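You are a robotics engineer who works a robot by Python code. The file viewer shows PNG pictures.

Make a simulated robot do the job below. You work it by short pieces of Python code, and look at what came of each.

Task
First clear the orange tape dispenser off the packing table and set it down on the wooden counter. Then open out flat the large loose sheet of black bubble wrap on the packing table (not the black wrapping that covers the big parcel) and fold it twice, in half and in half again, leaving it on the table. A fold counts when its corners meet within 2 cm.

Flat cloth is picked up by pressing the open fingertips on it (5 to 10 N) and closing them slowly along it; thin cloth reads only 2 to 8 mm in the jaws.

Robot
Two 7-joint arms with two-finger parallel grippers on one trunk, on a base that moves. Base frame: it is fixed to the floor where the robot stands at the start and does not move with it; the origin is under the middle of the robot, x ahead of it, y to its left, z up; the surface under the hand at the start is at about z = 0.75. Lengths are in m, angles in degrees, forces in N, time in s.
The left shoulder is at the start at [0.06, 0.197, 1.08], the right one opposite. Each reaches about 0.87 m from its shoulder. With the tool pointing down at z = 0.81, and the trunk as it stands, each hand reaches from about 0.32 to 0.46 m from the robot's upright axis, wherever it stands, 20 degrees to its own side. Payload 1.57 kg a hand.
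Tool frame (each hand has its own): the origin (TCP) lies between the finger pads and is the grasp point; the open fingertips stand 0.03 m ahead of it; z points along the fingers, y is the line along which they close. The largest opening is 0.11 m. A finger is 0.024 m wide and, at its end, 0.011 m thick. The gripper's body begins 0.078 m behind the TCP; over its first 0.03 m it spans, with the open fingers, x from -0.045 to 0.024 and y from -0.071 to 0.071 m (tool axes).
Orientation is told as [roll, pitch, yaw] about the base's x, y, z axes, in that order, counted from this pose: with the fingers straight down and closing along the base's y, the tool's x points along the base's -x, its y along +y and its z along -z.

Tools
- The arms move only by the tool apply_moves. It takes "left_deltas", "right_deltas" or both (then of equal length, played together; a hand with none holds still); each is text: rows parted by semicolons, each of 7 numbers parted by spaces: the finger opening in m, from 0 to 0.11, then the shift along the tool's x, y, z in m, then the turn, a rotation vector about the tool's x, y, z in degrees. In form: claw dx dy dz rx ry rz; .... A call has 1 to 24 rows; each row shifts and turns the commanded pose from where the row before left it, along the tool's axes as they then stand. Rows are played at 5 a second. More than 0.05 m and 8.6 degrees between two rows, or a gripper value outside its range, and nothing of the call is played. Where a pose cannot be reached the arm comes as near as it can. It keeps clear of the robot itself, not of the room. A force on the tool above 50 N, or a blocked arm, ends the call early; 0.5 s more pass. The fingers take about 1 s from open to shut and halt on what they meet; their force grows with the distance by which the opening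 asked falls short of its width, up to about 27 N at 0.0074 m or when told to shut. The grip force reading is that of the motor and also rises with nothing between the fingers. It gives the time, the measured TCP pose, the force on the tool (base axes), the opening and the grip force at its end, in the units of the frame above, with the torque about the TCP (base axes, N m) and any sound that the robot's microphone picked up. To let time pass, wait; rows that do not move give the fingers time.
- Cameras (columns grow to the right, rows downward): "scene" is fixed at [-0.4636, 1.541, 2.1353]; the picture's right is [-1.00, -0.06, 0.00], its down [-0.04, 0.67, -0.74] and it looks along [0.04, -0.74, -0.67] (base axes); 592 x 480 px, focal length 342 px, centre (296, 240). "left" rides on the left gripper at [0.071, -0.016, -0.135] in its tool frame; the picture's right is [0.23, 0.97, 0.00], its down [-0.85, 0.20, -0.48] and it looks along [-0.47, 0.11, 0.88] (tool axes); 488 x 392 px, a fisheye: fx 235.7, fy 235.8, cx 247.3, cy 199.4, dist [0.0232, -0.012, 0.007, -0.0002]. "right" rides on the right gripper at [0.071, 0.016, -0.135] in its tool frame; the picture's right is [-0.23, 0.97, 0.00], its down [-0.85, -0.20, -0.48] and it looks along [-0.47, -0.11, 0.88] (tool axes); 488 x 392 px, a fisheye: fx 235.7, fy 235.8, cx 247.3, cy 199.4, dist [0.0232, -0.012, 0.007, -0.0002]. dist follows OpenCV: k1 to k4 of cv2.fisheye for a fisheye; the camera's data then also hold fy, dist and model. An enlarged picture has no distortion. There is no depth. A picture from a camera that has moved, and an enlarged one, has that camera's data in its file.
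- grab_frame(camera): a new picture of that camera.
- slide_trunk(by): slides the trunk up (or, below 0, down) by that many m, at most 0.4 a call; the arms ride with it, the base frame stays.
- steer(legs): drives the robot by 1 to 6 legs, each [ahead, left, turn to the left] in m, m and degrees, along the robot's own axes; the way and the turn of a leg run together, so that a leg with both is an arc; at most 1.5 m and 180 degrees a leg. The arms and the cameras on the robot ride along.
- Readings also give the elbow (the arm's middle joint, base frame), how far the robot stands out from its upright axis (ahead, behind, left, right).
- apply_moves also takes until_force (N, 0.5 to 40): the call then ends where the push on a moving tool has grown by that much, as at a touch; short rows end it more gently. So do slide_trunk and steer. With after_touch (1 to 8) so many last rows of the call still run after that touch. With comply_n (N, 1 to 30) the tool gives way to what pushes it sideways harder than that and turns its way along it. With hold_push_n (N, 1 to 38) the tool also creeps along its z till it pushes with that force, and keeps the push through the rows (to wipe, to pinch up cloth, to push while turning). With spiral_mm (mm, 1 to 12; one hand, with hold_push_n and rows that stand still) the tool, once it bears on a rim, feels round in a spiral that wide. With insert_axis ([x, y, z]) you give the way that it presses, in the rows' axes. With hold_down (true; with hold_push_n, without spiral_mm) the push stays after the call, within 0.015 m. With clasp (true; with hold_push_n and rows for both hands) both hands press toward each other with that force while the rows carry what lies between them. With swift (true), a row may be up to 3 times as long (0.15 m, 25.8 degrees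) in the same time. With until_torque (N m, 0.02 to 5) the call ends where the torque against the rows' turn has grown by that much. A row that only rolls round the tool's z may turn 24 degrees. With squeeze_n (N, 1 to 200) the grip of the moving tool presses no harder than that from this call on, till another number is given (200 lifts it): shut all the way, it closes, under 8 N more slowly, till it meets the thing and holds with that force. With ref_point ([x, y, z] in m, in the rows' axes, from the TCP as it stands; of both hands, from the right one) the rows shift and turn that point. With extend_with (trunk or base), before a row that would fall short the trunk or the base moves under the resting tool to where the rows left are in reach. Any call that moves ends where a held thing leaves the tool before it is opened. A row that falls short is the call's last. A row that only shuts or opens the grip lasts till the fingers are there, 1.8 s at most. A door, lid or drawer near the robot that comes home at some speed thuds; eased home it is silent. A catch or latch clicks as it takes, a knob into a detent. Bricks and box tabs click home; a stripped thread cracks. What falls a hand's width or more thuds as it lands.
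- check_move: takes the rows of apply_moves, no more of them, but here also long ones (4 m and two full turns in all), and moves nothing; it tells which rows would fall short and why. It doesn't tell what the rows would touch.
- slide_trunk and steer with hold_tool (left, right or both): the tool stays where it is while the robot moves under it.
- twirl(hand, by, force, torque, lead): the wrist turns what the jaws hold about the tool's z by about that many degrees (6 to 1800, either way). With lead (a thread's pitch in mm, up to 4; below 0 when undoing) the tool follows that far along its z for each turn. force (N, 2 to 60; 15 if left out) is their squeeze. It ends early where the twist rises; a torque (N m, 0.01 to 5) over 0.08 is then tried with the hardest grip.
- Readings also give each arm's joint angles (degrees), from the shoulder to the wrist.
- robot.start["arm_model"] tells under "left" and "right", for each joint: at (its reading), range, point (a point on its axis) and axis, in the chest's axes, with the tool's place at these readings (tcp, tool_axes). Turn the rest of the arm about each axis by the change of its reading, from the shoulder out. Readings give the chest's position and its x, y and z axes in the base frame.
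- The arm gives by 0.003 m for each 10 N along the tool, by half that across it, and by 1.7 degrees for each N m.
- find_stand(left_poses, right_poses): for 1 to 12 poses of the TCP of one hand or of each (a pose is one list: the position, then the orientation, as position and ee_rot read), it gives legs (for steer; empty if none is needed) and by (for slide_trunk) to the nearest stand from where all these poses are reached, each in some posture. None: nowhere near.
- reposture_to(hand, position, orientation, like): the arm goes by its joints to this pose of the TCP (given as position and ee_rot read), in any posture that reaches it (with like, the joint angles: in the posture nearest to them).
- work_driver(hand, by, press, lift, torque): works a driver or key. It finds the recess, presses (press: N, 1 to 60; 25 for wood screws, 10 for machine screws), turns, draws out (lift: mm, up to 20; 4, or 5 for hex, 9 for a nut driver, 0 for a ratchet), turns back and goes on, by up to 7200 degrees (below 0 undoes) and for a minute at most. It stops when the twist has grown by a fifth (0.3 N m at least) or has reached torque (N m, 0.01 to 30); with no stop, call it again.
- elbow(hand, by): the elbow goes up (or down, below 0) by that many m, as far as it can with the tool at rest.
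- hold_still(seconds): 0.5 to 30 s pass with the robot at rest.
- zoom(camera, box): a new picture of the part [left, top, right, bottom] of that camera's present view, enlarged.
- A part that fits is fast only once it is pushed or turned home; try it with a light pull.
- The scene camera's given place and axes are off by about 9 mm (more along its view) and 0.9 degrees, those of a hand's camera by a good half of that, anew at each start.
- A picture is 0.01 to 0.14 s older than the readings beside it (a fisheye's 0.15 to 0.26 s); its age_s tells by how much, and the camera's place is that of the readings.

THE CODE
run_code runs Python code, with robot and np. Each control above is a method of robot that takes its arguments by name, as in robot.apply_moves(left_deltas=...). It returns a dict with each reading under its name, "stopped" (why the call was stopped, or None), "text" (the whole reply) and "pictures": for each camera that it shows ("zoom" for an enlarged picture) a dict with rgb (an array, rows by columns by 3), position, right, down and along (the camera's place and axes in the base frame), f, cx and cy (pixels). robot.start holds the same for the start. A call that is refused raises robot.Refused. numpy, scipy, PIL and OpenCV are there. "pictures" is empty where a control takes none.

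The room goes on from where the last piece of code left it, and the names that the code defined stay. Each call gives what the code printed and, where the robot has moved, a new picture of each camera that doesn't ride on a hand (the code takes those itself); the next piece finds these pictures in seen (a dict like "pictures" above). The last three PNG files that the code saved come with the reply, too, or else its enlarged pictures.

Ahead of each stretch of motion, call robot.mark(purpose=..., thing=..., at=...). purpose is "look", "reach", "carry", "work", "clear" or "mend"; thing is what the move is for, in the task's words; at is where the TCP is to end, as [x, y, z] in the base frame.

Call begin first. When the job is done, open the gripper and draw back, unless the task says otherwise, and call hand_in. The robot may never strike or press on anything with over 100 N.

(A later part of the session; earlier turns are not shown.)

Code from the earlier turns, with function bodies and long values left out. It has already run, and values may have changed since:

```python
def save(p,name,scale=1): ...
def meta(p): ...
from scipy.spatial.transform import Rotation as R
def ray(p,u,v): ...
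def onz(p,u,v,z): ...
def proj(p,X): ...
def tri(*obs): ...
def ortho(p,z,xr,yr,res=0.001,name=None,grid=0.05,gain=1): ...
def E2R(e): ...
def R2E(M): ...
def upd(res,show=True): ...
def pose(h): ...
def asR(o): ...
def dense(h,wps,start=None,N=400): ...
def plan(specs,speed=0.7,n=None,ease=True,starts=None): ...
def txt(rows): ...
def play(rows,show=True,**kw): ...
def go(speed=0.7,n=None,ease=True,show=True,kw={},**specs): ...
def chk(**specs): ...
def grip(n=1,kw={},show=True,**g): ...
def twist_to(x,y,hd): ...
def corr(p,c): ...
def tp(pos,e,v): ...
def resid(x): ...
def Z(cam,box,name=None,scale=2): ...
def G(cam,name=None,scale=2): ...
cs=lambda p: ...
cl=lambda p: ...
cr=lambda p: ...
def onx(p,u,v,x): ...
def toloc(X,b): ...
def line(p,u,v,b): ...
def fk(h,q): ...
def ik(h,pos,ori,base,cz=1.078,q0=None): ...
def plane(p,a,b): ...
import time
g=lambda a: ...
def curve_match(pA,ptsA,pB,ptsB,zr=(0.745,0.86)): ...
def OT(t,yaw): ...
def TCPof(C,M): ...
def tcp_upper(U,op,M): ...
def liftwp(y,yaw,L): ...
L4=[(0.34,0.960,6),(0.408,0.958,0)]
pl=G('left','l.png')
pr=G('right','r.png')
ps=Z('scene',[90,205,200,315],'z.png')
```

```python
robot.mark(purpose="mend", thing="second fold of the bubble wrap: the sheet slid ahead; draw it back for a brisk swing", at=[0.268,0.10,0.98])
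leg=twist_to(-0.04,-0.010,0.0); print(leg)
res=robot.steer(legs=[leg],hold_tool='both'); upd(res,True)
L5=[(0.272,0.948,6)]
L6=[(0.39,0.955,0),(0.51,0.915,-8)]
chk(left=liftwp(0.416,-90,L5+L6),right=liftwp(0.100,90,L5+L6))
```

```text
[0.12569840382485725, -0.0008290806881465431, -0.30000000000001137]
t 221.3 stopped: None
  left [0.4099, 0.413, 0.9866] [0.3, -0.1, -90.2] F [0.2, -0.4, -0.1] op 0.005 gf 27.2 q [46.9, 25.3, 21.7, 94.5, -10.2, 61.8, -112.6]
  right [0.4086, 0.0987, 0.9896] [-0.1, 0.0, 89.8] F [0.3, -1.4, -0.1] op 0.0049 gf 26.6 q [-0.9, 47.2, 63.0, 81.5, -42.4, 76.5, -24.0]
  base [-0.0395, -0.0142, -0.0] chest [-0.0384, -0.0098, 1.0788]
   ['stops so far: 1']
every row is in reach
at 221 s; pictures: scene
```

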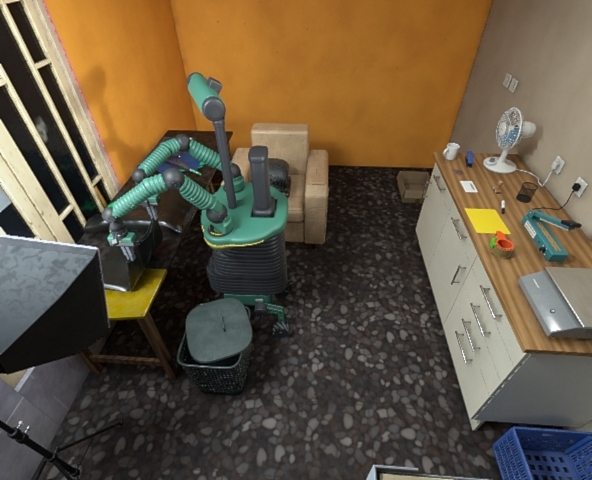

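```python
res=go(n=7,left=liftwp(0.417,-90,L5),right=liftwp(0.101,90,L5))
time.sleep(0.5)
pl=G('left','l.png'); pr=G('right','r.png'); ps=Z('scene',[90,205,200,315],'z.png')
```

```text
t 223.1 stopped: None
  left [0.2691, 0.4185, 0.9786] [5.7, 0.2, -90.2] F [-0.4, 0.3, -0.9] op 0.005 gf 26.7 q [64.1, 4.1, 19.0, 124.6, 3.4, 47.3, -137.6]
  right [0.2682, 0.0997, 0.9766] [-6.1, 0.1, 90.0] F [-0.8, -0.2, 0.4] op 0.0049 gf 26.8 q [2.1, 29.6, 70.1, 112.2, -39.2, 60.4, -4.3]
  base [-0.0397, -0.0142, -0.0] chest [-0.039, -0.0098, 1.0776]
   ["left joints allow a turn about the tool's z of: [30.0, -310.0]", "right joints allow a turn about the tool's z of: [130.0, -190.0]", 'stops so far: 1']
at 223 s; pictures: scene, l.png, r.png, z.png
```

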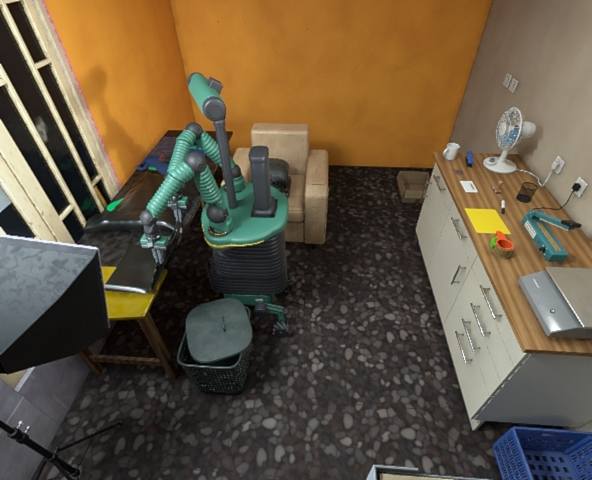

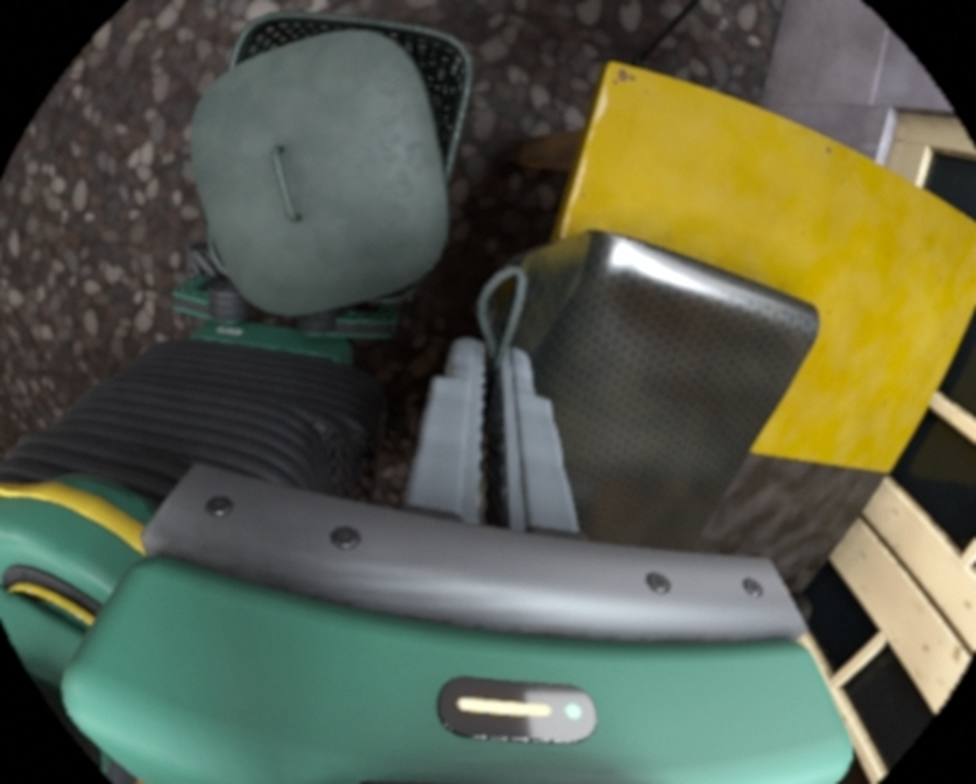

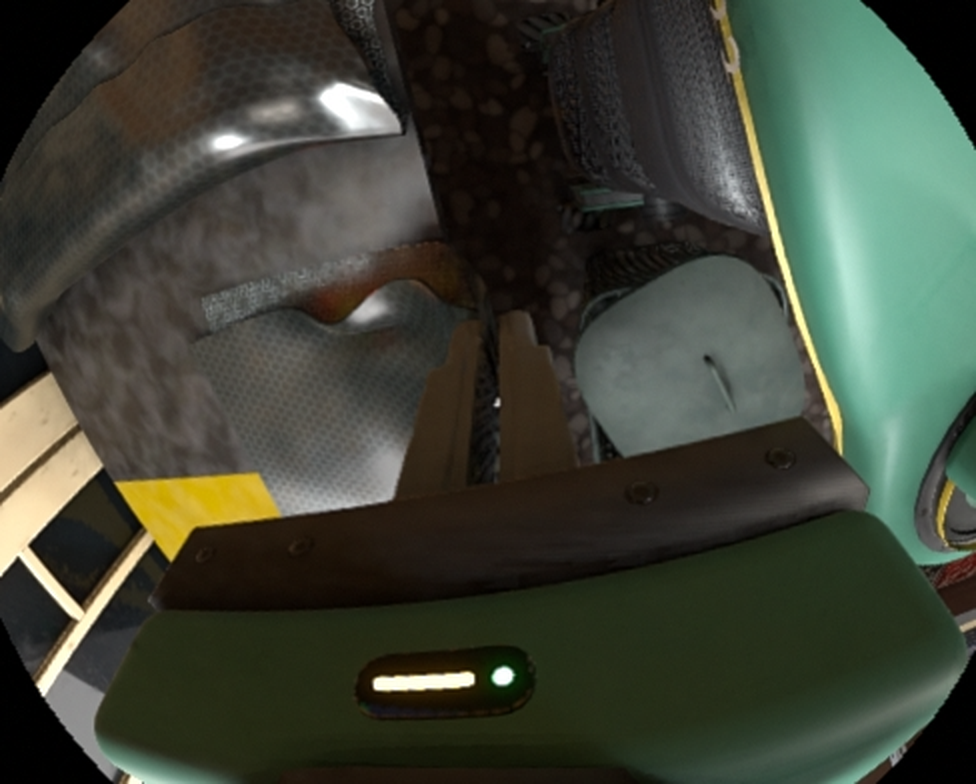

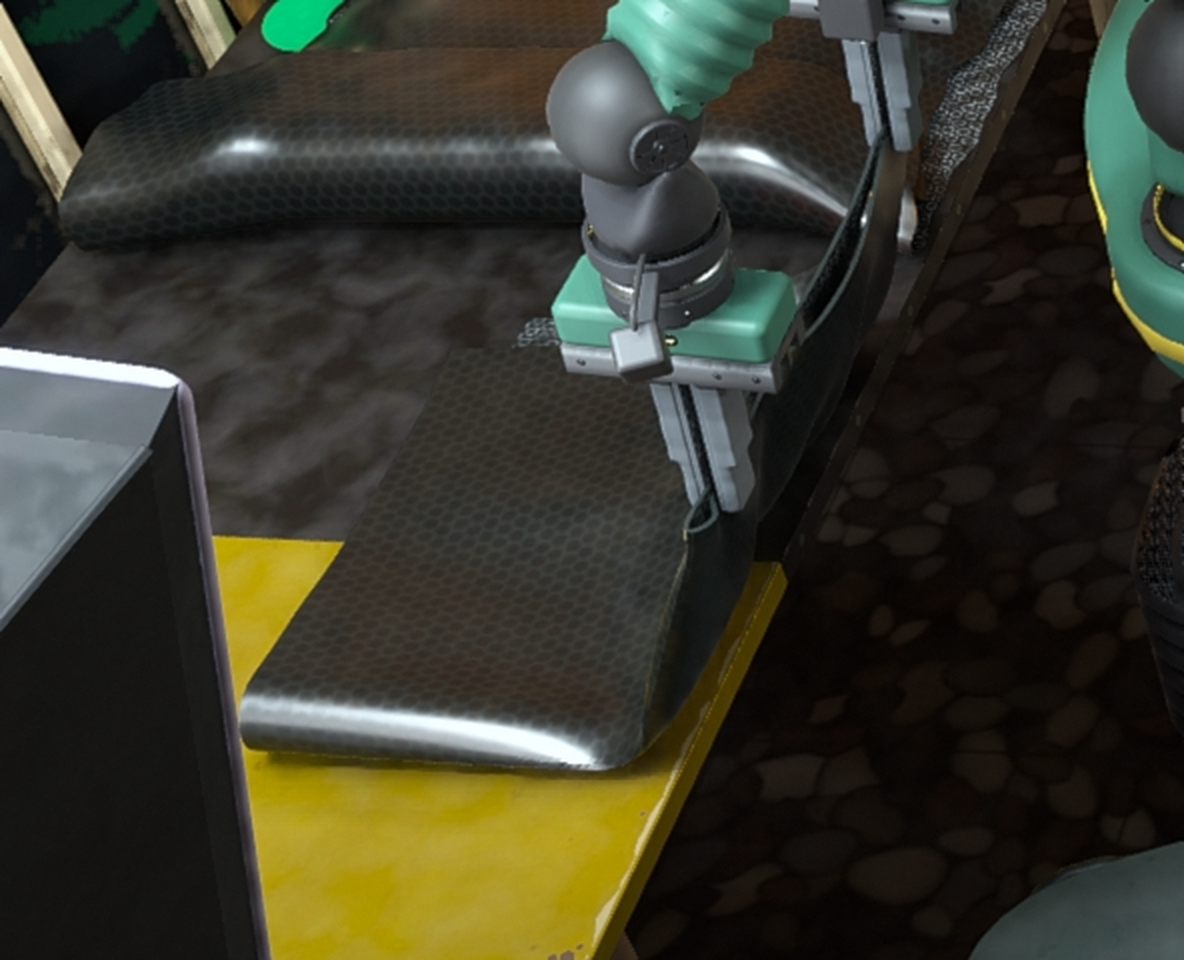

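```python
print('far bot',tri((pr,201/2,297/2),(ps,525/2,319/2)),onz(pr,201/2,297/2,0.753))
print('far top',tri((pr,190/2,342/2),(ps,452/2,350/2)),onz(pr,190/2,342/2,0.755))
print('hinge L',tri((pl,590/2,231/2),(ps,625/2,764/2)))
print('far tube end',tri((pl,815/2,311/2),(ps,242/2,728/2)))
zr=Z('right',[80,100,260,220],'zr.png')
```

```text
far bot (array([0.5891, 0.0694, 0.7489]), [0.0027, 0.0027]) [0.58137553 0.06917959 0.753     ]
far top (array([0.6232, 0.1082, 0.7549]), [0.0017, 0.0017]) [0.62067436 0.10819323 0.755     ]
hinge L (array([0.3628, 0.4637, 0.7649]), [0.003, 0.003])
far tube end (array([0.5936, 0.4596, 0.7799]), [0.0003, 0.0003])
at 223 s; pictures: zr.png
```

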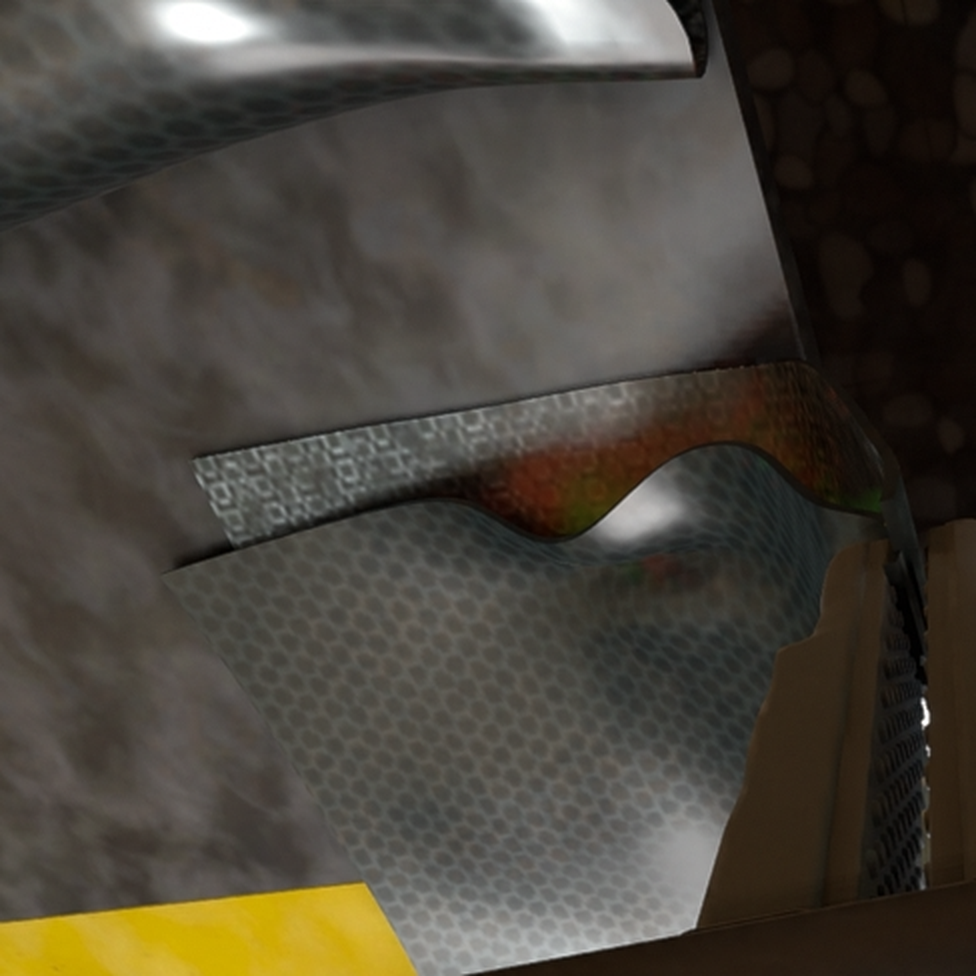

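```python
def rows_to(h,wps):
    p,M=pose(h); M=asR(M); out=[]
    for P,Q,g in wps:
        out.append([g,*(M.T@(np.array(P)-p)),*R.from_matrix(M.T@Q).as_rotvec(degrees=True)]); p=np.array(P); M=Q
    return np.array(out)
L6=[(0.392,0.955,0),(0.503,0.917,-8)]
rw={'left':rows_to('left',liftwp(0.419,-90,L6)),'right':rows_to('right',liftwp(0.099,90,L6))}
print(rw)
print(robot.check_move(left_deltas=txt(rw['left']),right_deltas=txt(rw['right']))['text'])
robot.mark(purpose="work", thing="second fold of the bubble wrap: swing the flap past upright", at=[0.507,0.099,0.947])
res=play(rw,swift=True)
time.sleep(0.6)
pl=G('left','l.png'); pr=G('right','r.png'); ps=Z('scene',[90,205,200,315],'z.png')
```

```text
{'left': array([[ 0.00000000e+00,  9.51332522e-04,  1.22925168e-01,
         5.84105946e-03,  5.70033749e+00, -1.89886462e-01,
        -2.09783197e-01],
       [ 0.00000000e+00, -2.55740302e-17,  1.15175193e-01,
         3.82919579e-02,  8.00000000e+00,  1.77635684e-15,
         0.00000000e+00]]), 'right': array([[ 0.00000000e+00,  7.14659692e-04, -1.23991524e-01,
         4.80428083e-03, -6.09999845e+00, -9.99055254e-02,
         5.32325422e-03],
       [ 0.00000000e+00, -2.55740302e-17, -1.15175193e-01,
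         3.82919579e-02, -8.00000000e+00,  1.77635684e-15,
         0.00000000e+00]])}
every row is in reach
t 225.4 stopped: None
  left [0.5124, 0.4163, 0.9456] [-7.7, -0.1, -89.9] F [-0.1, -0.6, 0.0] op 0.0054 gf 26.7 q [32.7, 51.8, 18.6, 56.9, -17.4, 80.6, -106.0]
  right [0.509, 0.0995, 0.9439] [7.9, -0.2, 90.1] F [-0.4, 1.7, 0.0] op 0.0049 gf 26.4 q [-15.5, 68.6, 54.5, 36.2, -43.7, 93.9, -45.8]
  base [-0.0396, -0.0142, -0.0] chest [-0.0369, -0.01, 1.0779]
   ["left joints allow a turn about the tool's z of: [70.0, -300.0]", "right joints allow a turn about the tool's z of: [230.0, -130.0]", 'stops so far: 1']
at 225 s; pictures: scene, l.png, r.png, z.png
```

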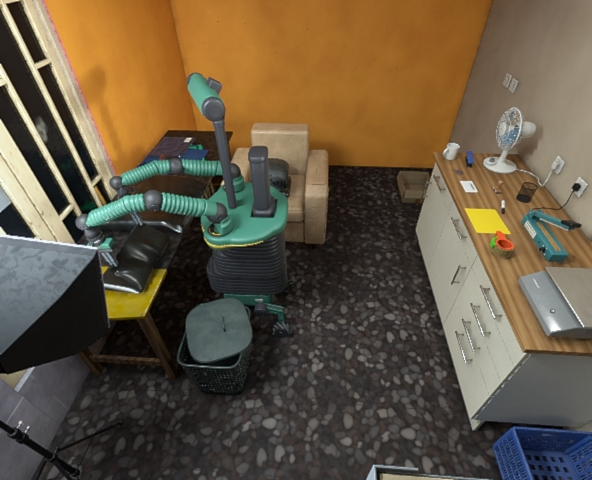

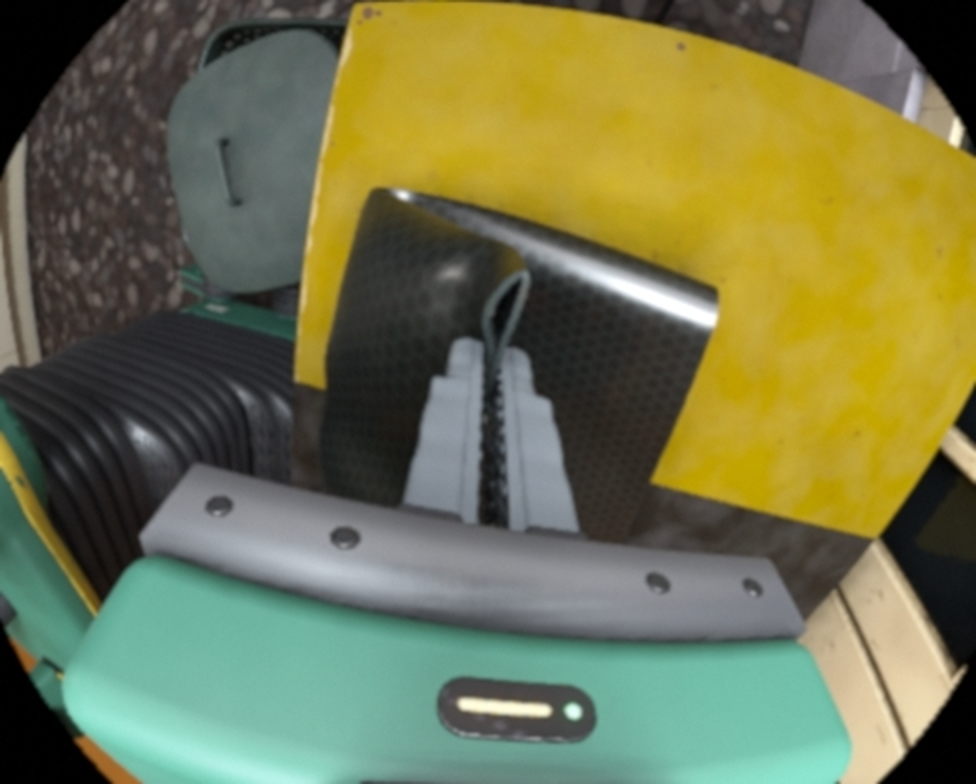

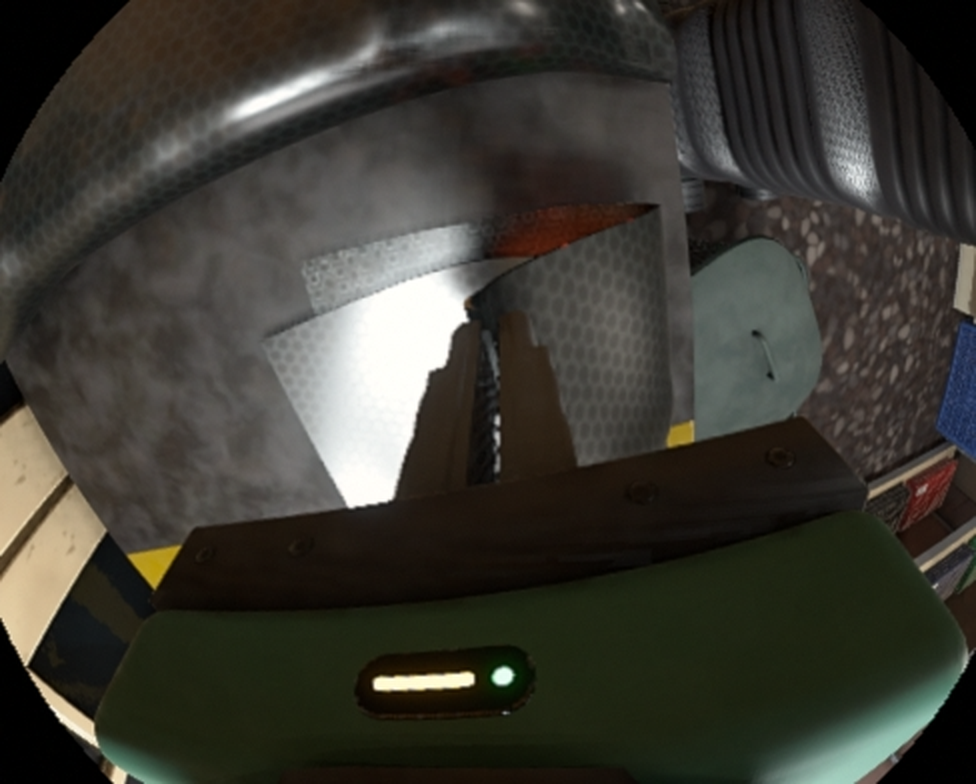

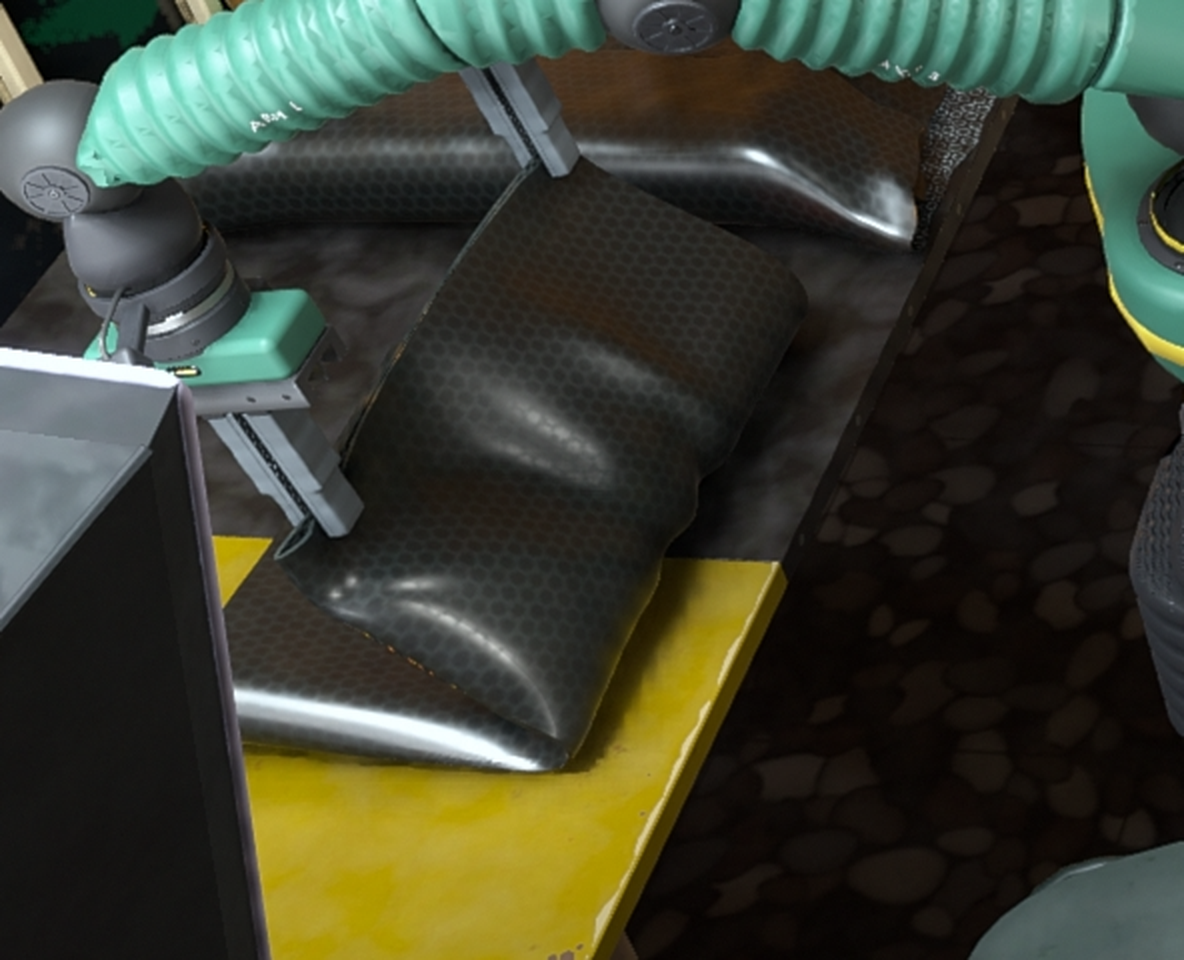

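```python
print('far bot',onz(pr,303/2,262/2,0.753))
print('far top',onz(pr,262/2,340/2,0.754))
print('hinge L',tri((pl,376/2,189/2),(ps,567/2,764/2)))
print('far tube end',onz(pl,718/2,291/2,0.778))
print('far edge at border',tri((pl,651/2,483/2),(ps,271/2,540/2)))
print('R loop apex',tri((pr,658/2,206/2),(ps,806/2,295/2)))
zr=Z('right',[115,85,345,215],'zr.png');zl=Z('left',[150,80,370,250],'zl.png')
```

```text
far bot [0.6120309 0.0631973 0.753    ]
far top [0.66371739 0.10710076 0.754     ]
hinge L (array([0.4001, 0.462 , 0.7637]), [0.0026, 0.0026])
far tube end [0.63779768 0.45486341 0.778     ]
far edge at border (array([0.6567, 0.2937, 0.7665]), [0.0036, 0.0036])
R loop apex (array([0.3758, 0.0818, 0.7936]), [0.0014, 0.0014])
at 225 s; pictures: zr.png, zl.png
```

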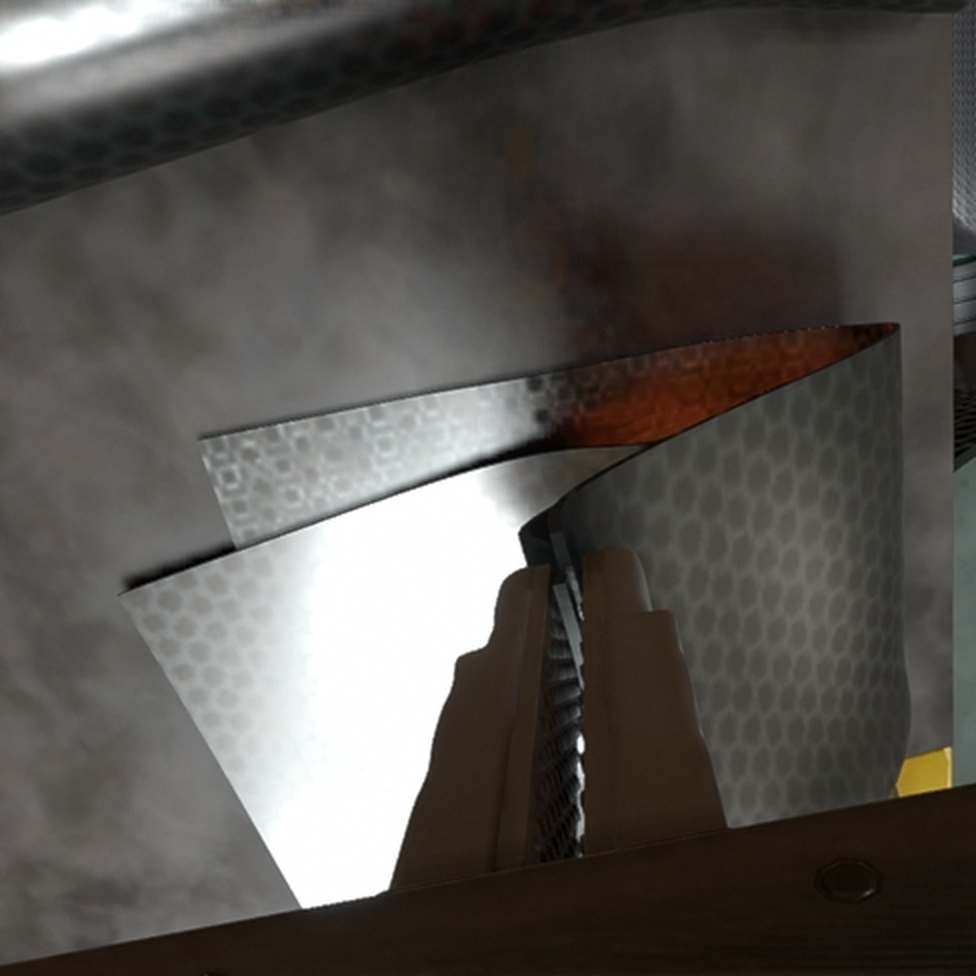

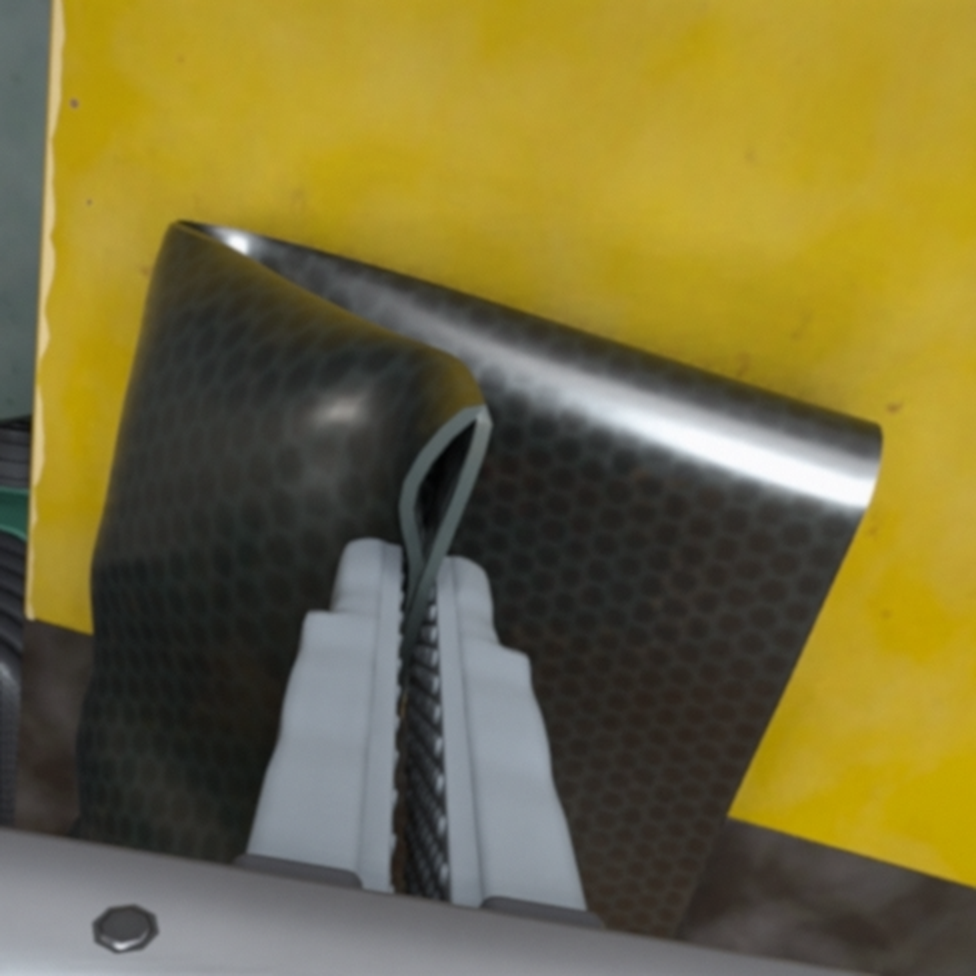

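```python
robot.mark(purpose="work", thing="second fold of the bubble wrap: come near to lay the flap", at=[0.509,0.0995,0.944])
leg=twist_to(0.108,-0.012,0.0); print(leg)
res=robot.steer(legs=[leg],hold_tool='both'); upd(res,True)
time.sleep(0.4)
pl=G('left','l.png'); pr=G('right','r.png'); ps=Z('scene',[90,205,200,315],'z.png')
wl=liftwp(0.412,-90,[(0.562,0.876,-17)])+liftwp(0.406,-90,[(0.597,0.805,-27)])
wr=liftwp(0.095,90,[(0.553,0.870,-16)])+liftwp(0.090,90,[(0.574,0.800,-25)])
chk(left=wl,right=wr)
```

```text
[0.1476, 0.0022000000000000006, 0.0]
t 229.1 stopped: None
  left [0.5124, 0.4162, 0.9454] [-7.7, 0.0, -90.1] F [0.6, 0.2, 0.3] op 0.0054 gf 26.8 q [46.5, 27.0, 19.2, 100.8, -14.0, 61.0, -111.1]
  right [0.5093, 0.0972, 0.9439] [8.0, -0.2, 90.1] F [0.3, 1.3, 0.0] op 0.0049 gf 26.7 q [1.2, 50.0, 63.6, 89.5, -38.9, 72.9, -21.8]
  base [0.109, -0.0063, 0.1] chest [0.1105, -0.0073, 1.0799]
   ['stops so far: 1']
every row is in reach
at 229 s; pictures: scene, l.png, r.png, z.png
```

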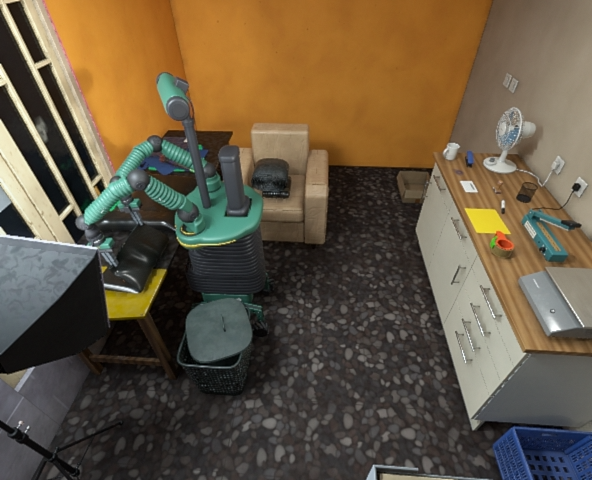

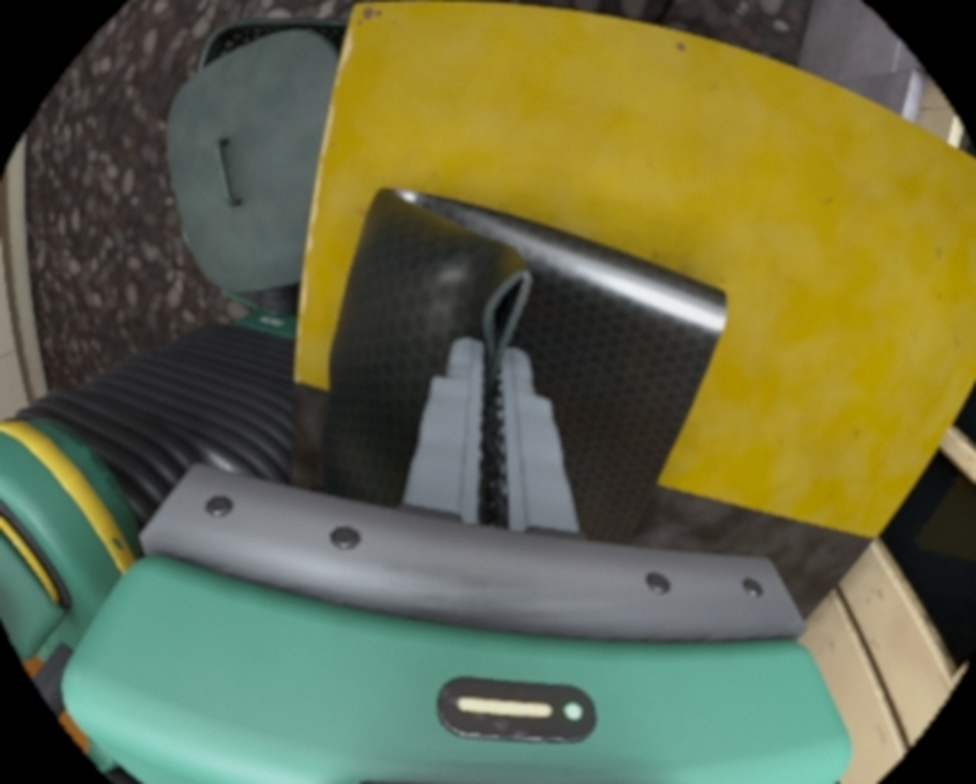

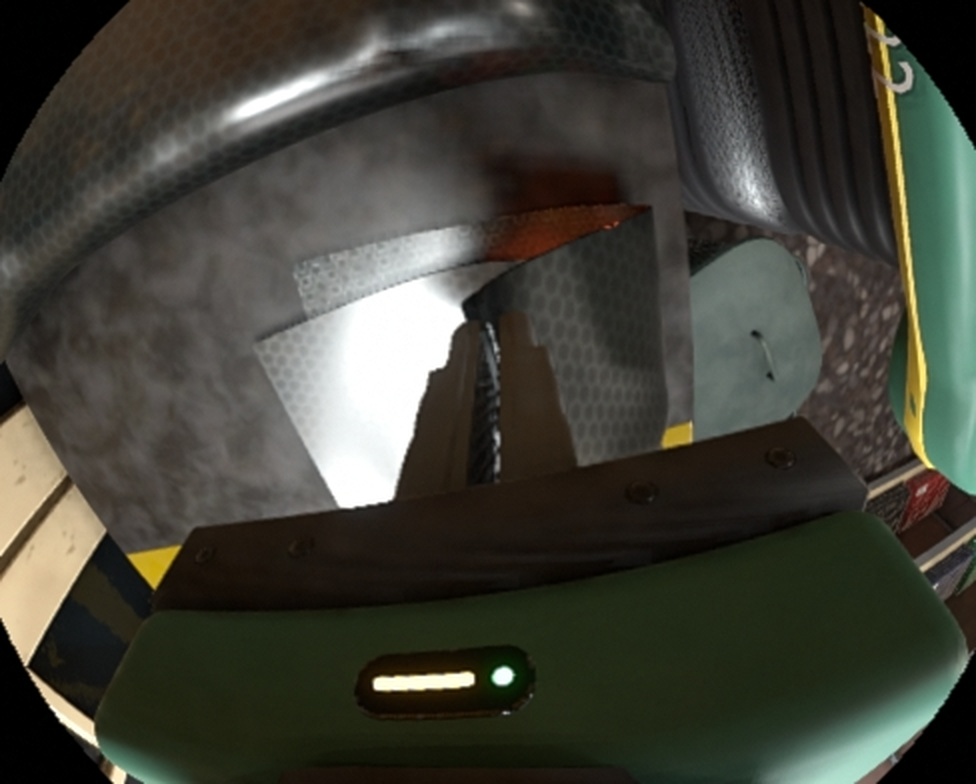

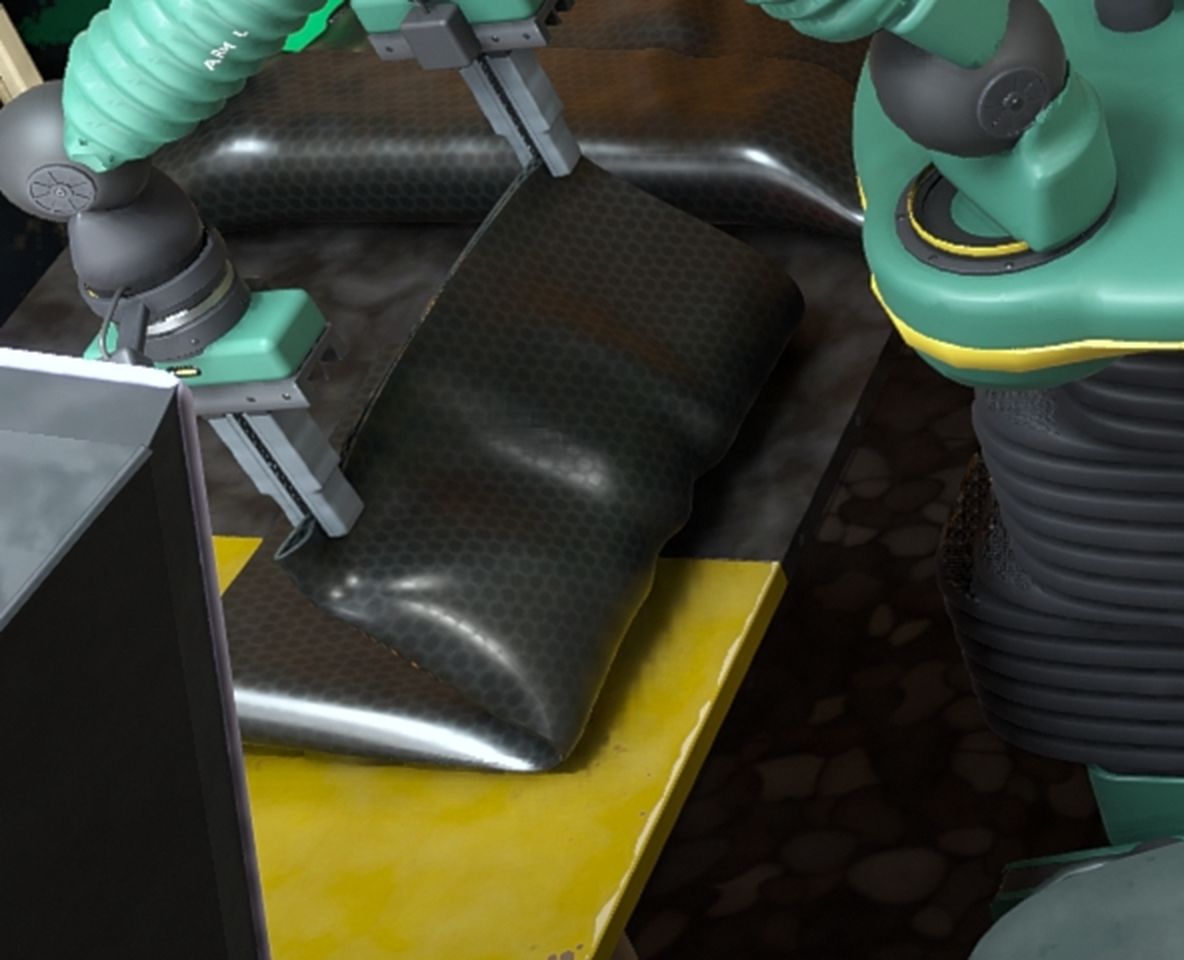

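```python
wl=liftwp(0.412,-90,[(0.556,0.874,-17)])+liftwp(0.407,-90,[(0.588,0.805,-28)])
wr=liftwp(0.095,90,[(0.549,0.868,-16)])+liftwp(0.091,90,[(0.568,0.800,-26)])
robot.mark(purpose="work", thing="second fold of the bubble wrap: lay the flap down", at=[0.581,0.091,0.827])
res=go(n=9,left=wl,right=wr)
time.sleep(0.6)
pl=G('left','l.png'); pr=G('right','r.png'); ps=Z('scene',[90,205,200,315],'z.png')
```

```text
t 231.5 stopped: None
  left [0.6008, 0.4089, 0.8317] [-27.7, 0.2, -89.7] F [-0.3, -0.4, -0.5] op 0.0055 gf 27.4 q [27.9, 67.0, 13.6, 53.5, -21.5, 87.6, -103.2]
  right [0.5821, 0.0917, 0.8277] [25.8, 0.0, 90.1] F [-0.6, 0.1, 0.1] op 0.005 gf 26.8 q [-10.7, 78.8, 54.5, 47.5, -37.3, 90.4, -43.4]
  base [0.1089, -0.0063, 0.1] chest [0.1108, -0.0071, 1.08]
   ["left joints allow a turn about the tool's z of: [80.0, -300.0]", "right joints allow a turn about the tool's z of: [230.0, -130.0]", 'stops so far: 1']
at 231 s; pictures: scene, l.png, r.png, z.png
```

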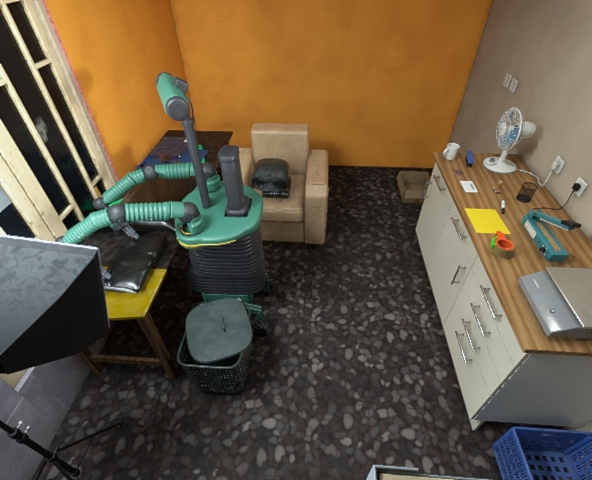

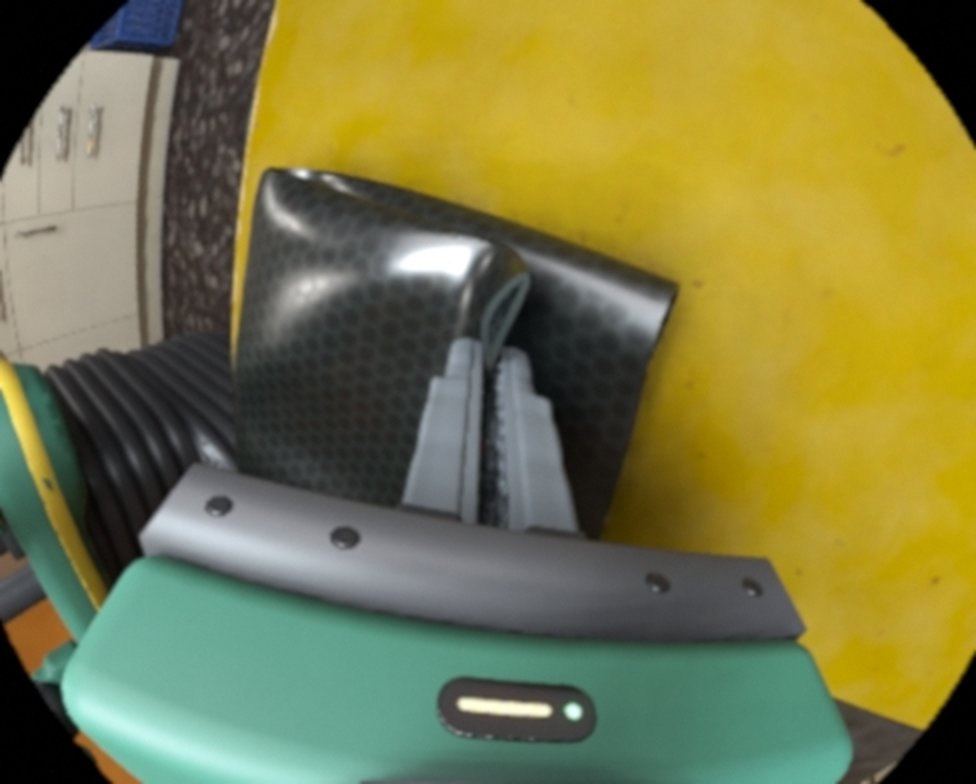

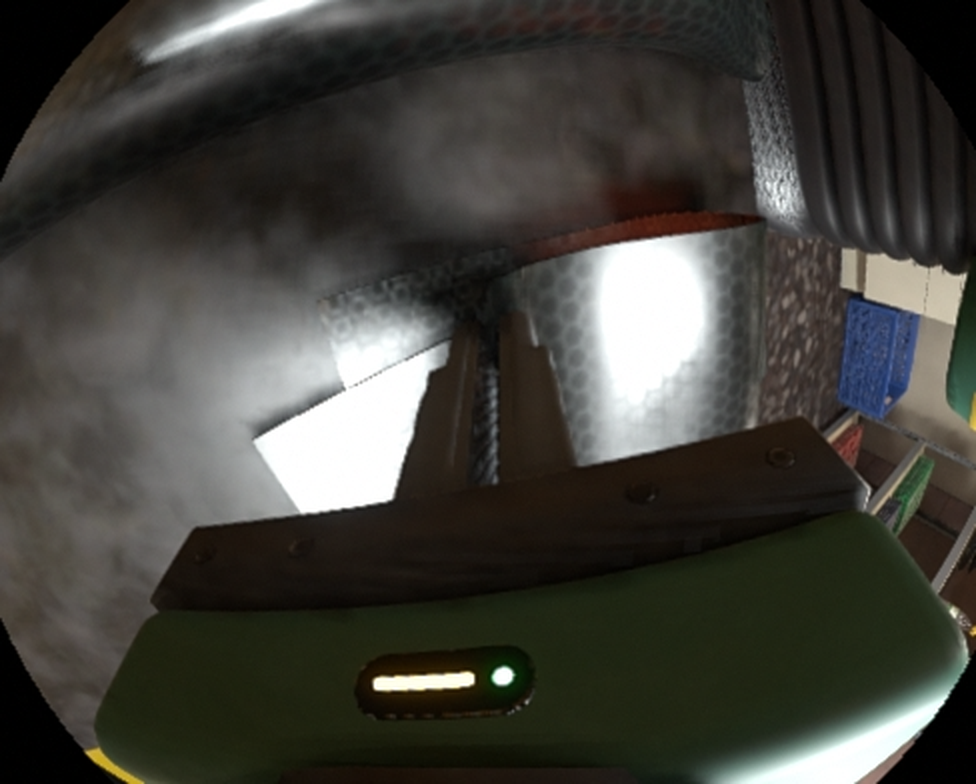

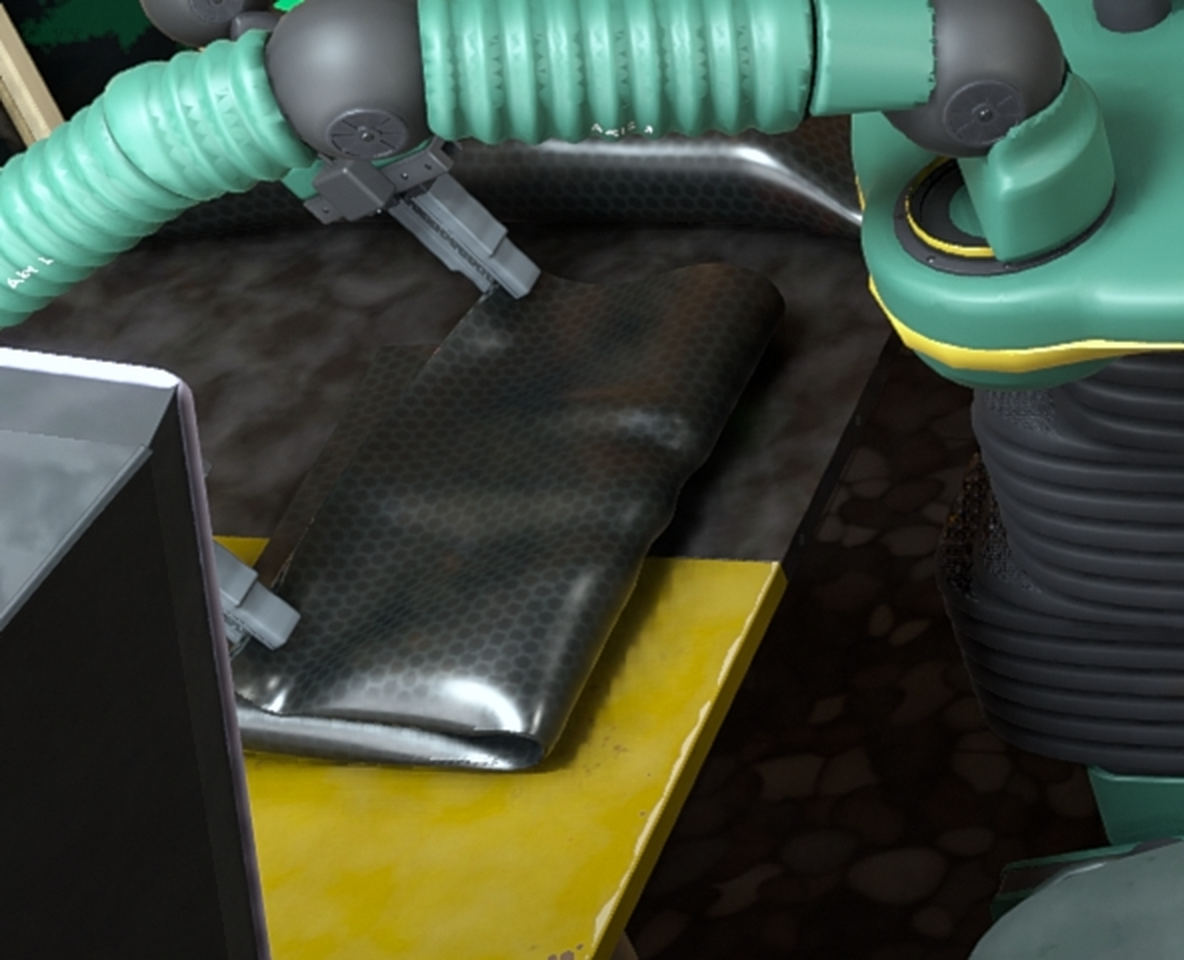

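```python
print('far bot',onz(pr,317/2,301/2,0.753))
print('far top',onz(pr,254/2,440/2,0.754),onz(ps,378/2,347/2,0.754))
print('hinge L',tri((pl,266/2,170/2),(ps,541/2,763/2)))
print('far tube end',onz(pl,679/2,283/2,0.772))
print('R loop apex',tri((pr,766/2,221/2),(ps,783/2,297/2)))
def tool2w(h,v):
    p,M=pose(h); return p+asR(M)@np.array(v)
zr=Z('right',[115,95,305,255],'zr.png');zl=Z('left',[190,90,360,230],'zl.png')
print('flap tube end ray at z', [onz(pl,527/2,272/2,z).round(3) for z in (0.81,0.82,0.83)])
```

```text
far bot [0.62092986 0.06186301 0.753     ]
far top [0.6719826  0.10857615 0.754     ] [0.67836565 0.10484507 0.754     ]
hinge L (array([0.4107, 0.4648, 0.7734]), [0.0061, 0.0061])
far tube end [0.64121024 0.46075318 0.772     ]
R loop apex (array([0.3898, 0.084 , 0.7955]), [0.003, 0.003])
flap tube end ray at z [array([0.595, 0.452, 0.81 ]), array([0.599, 0.454, 0.82 ]), array([0.603, 0.456, 0.83 ])]
at 231 s; pictures: zr.png, zl.png
```

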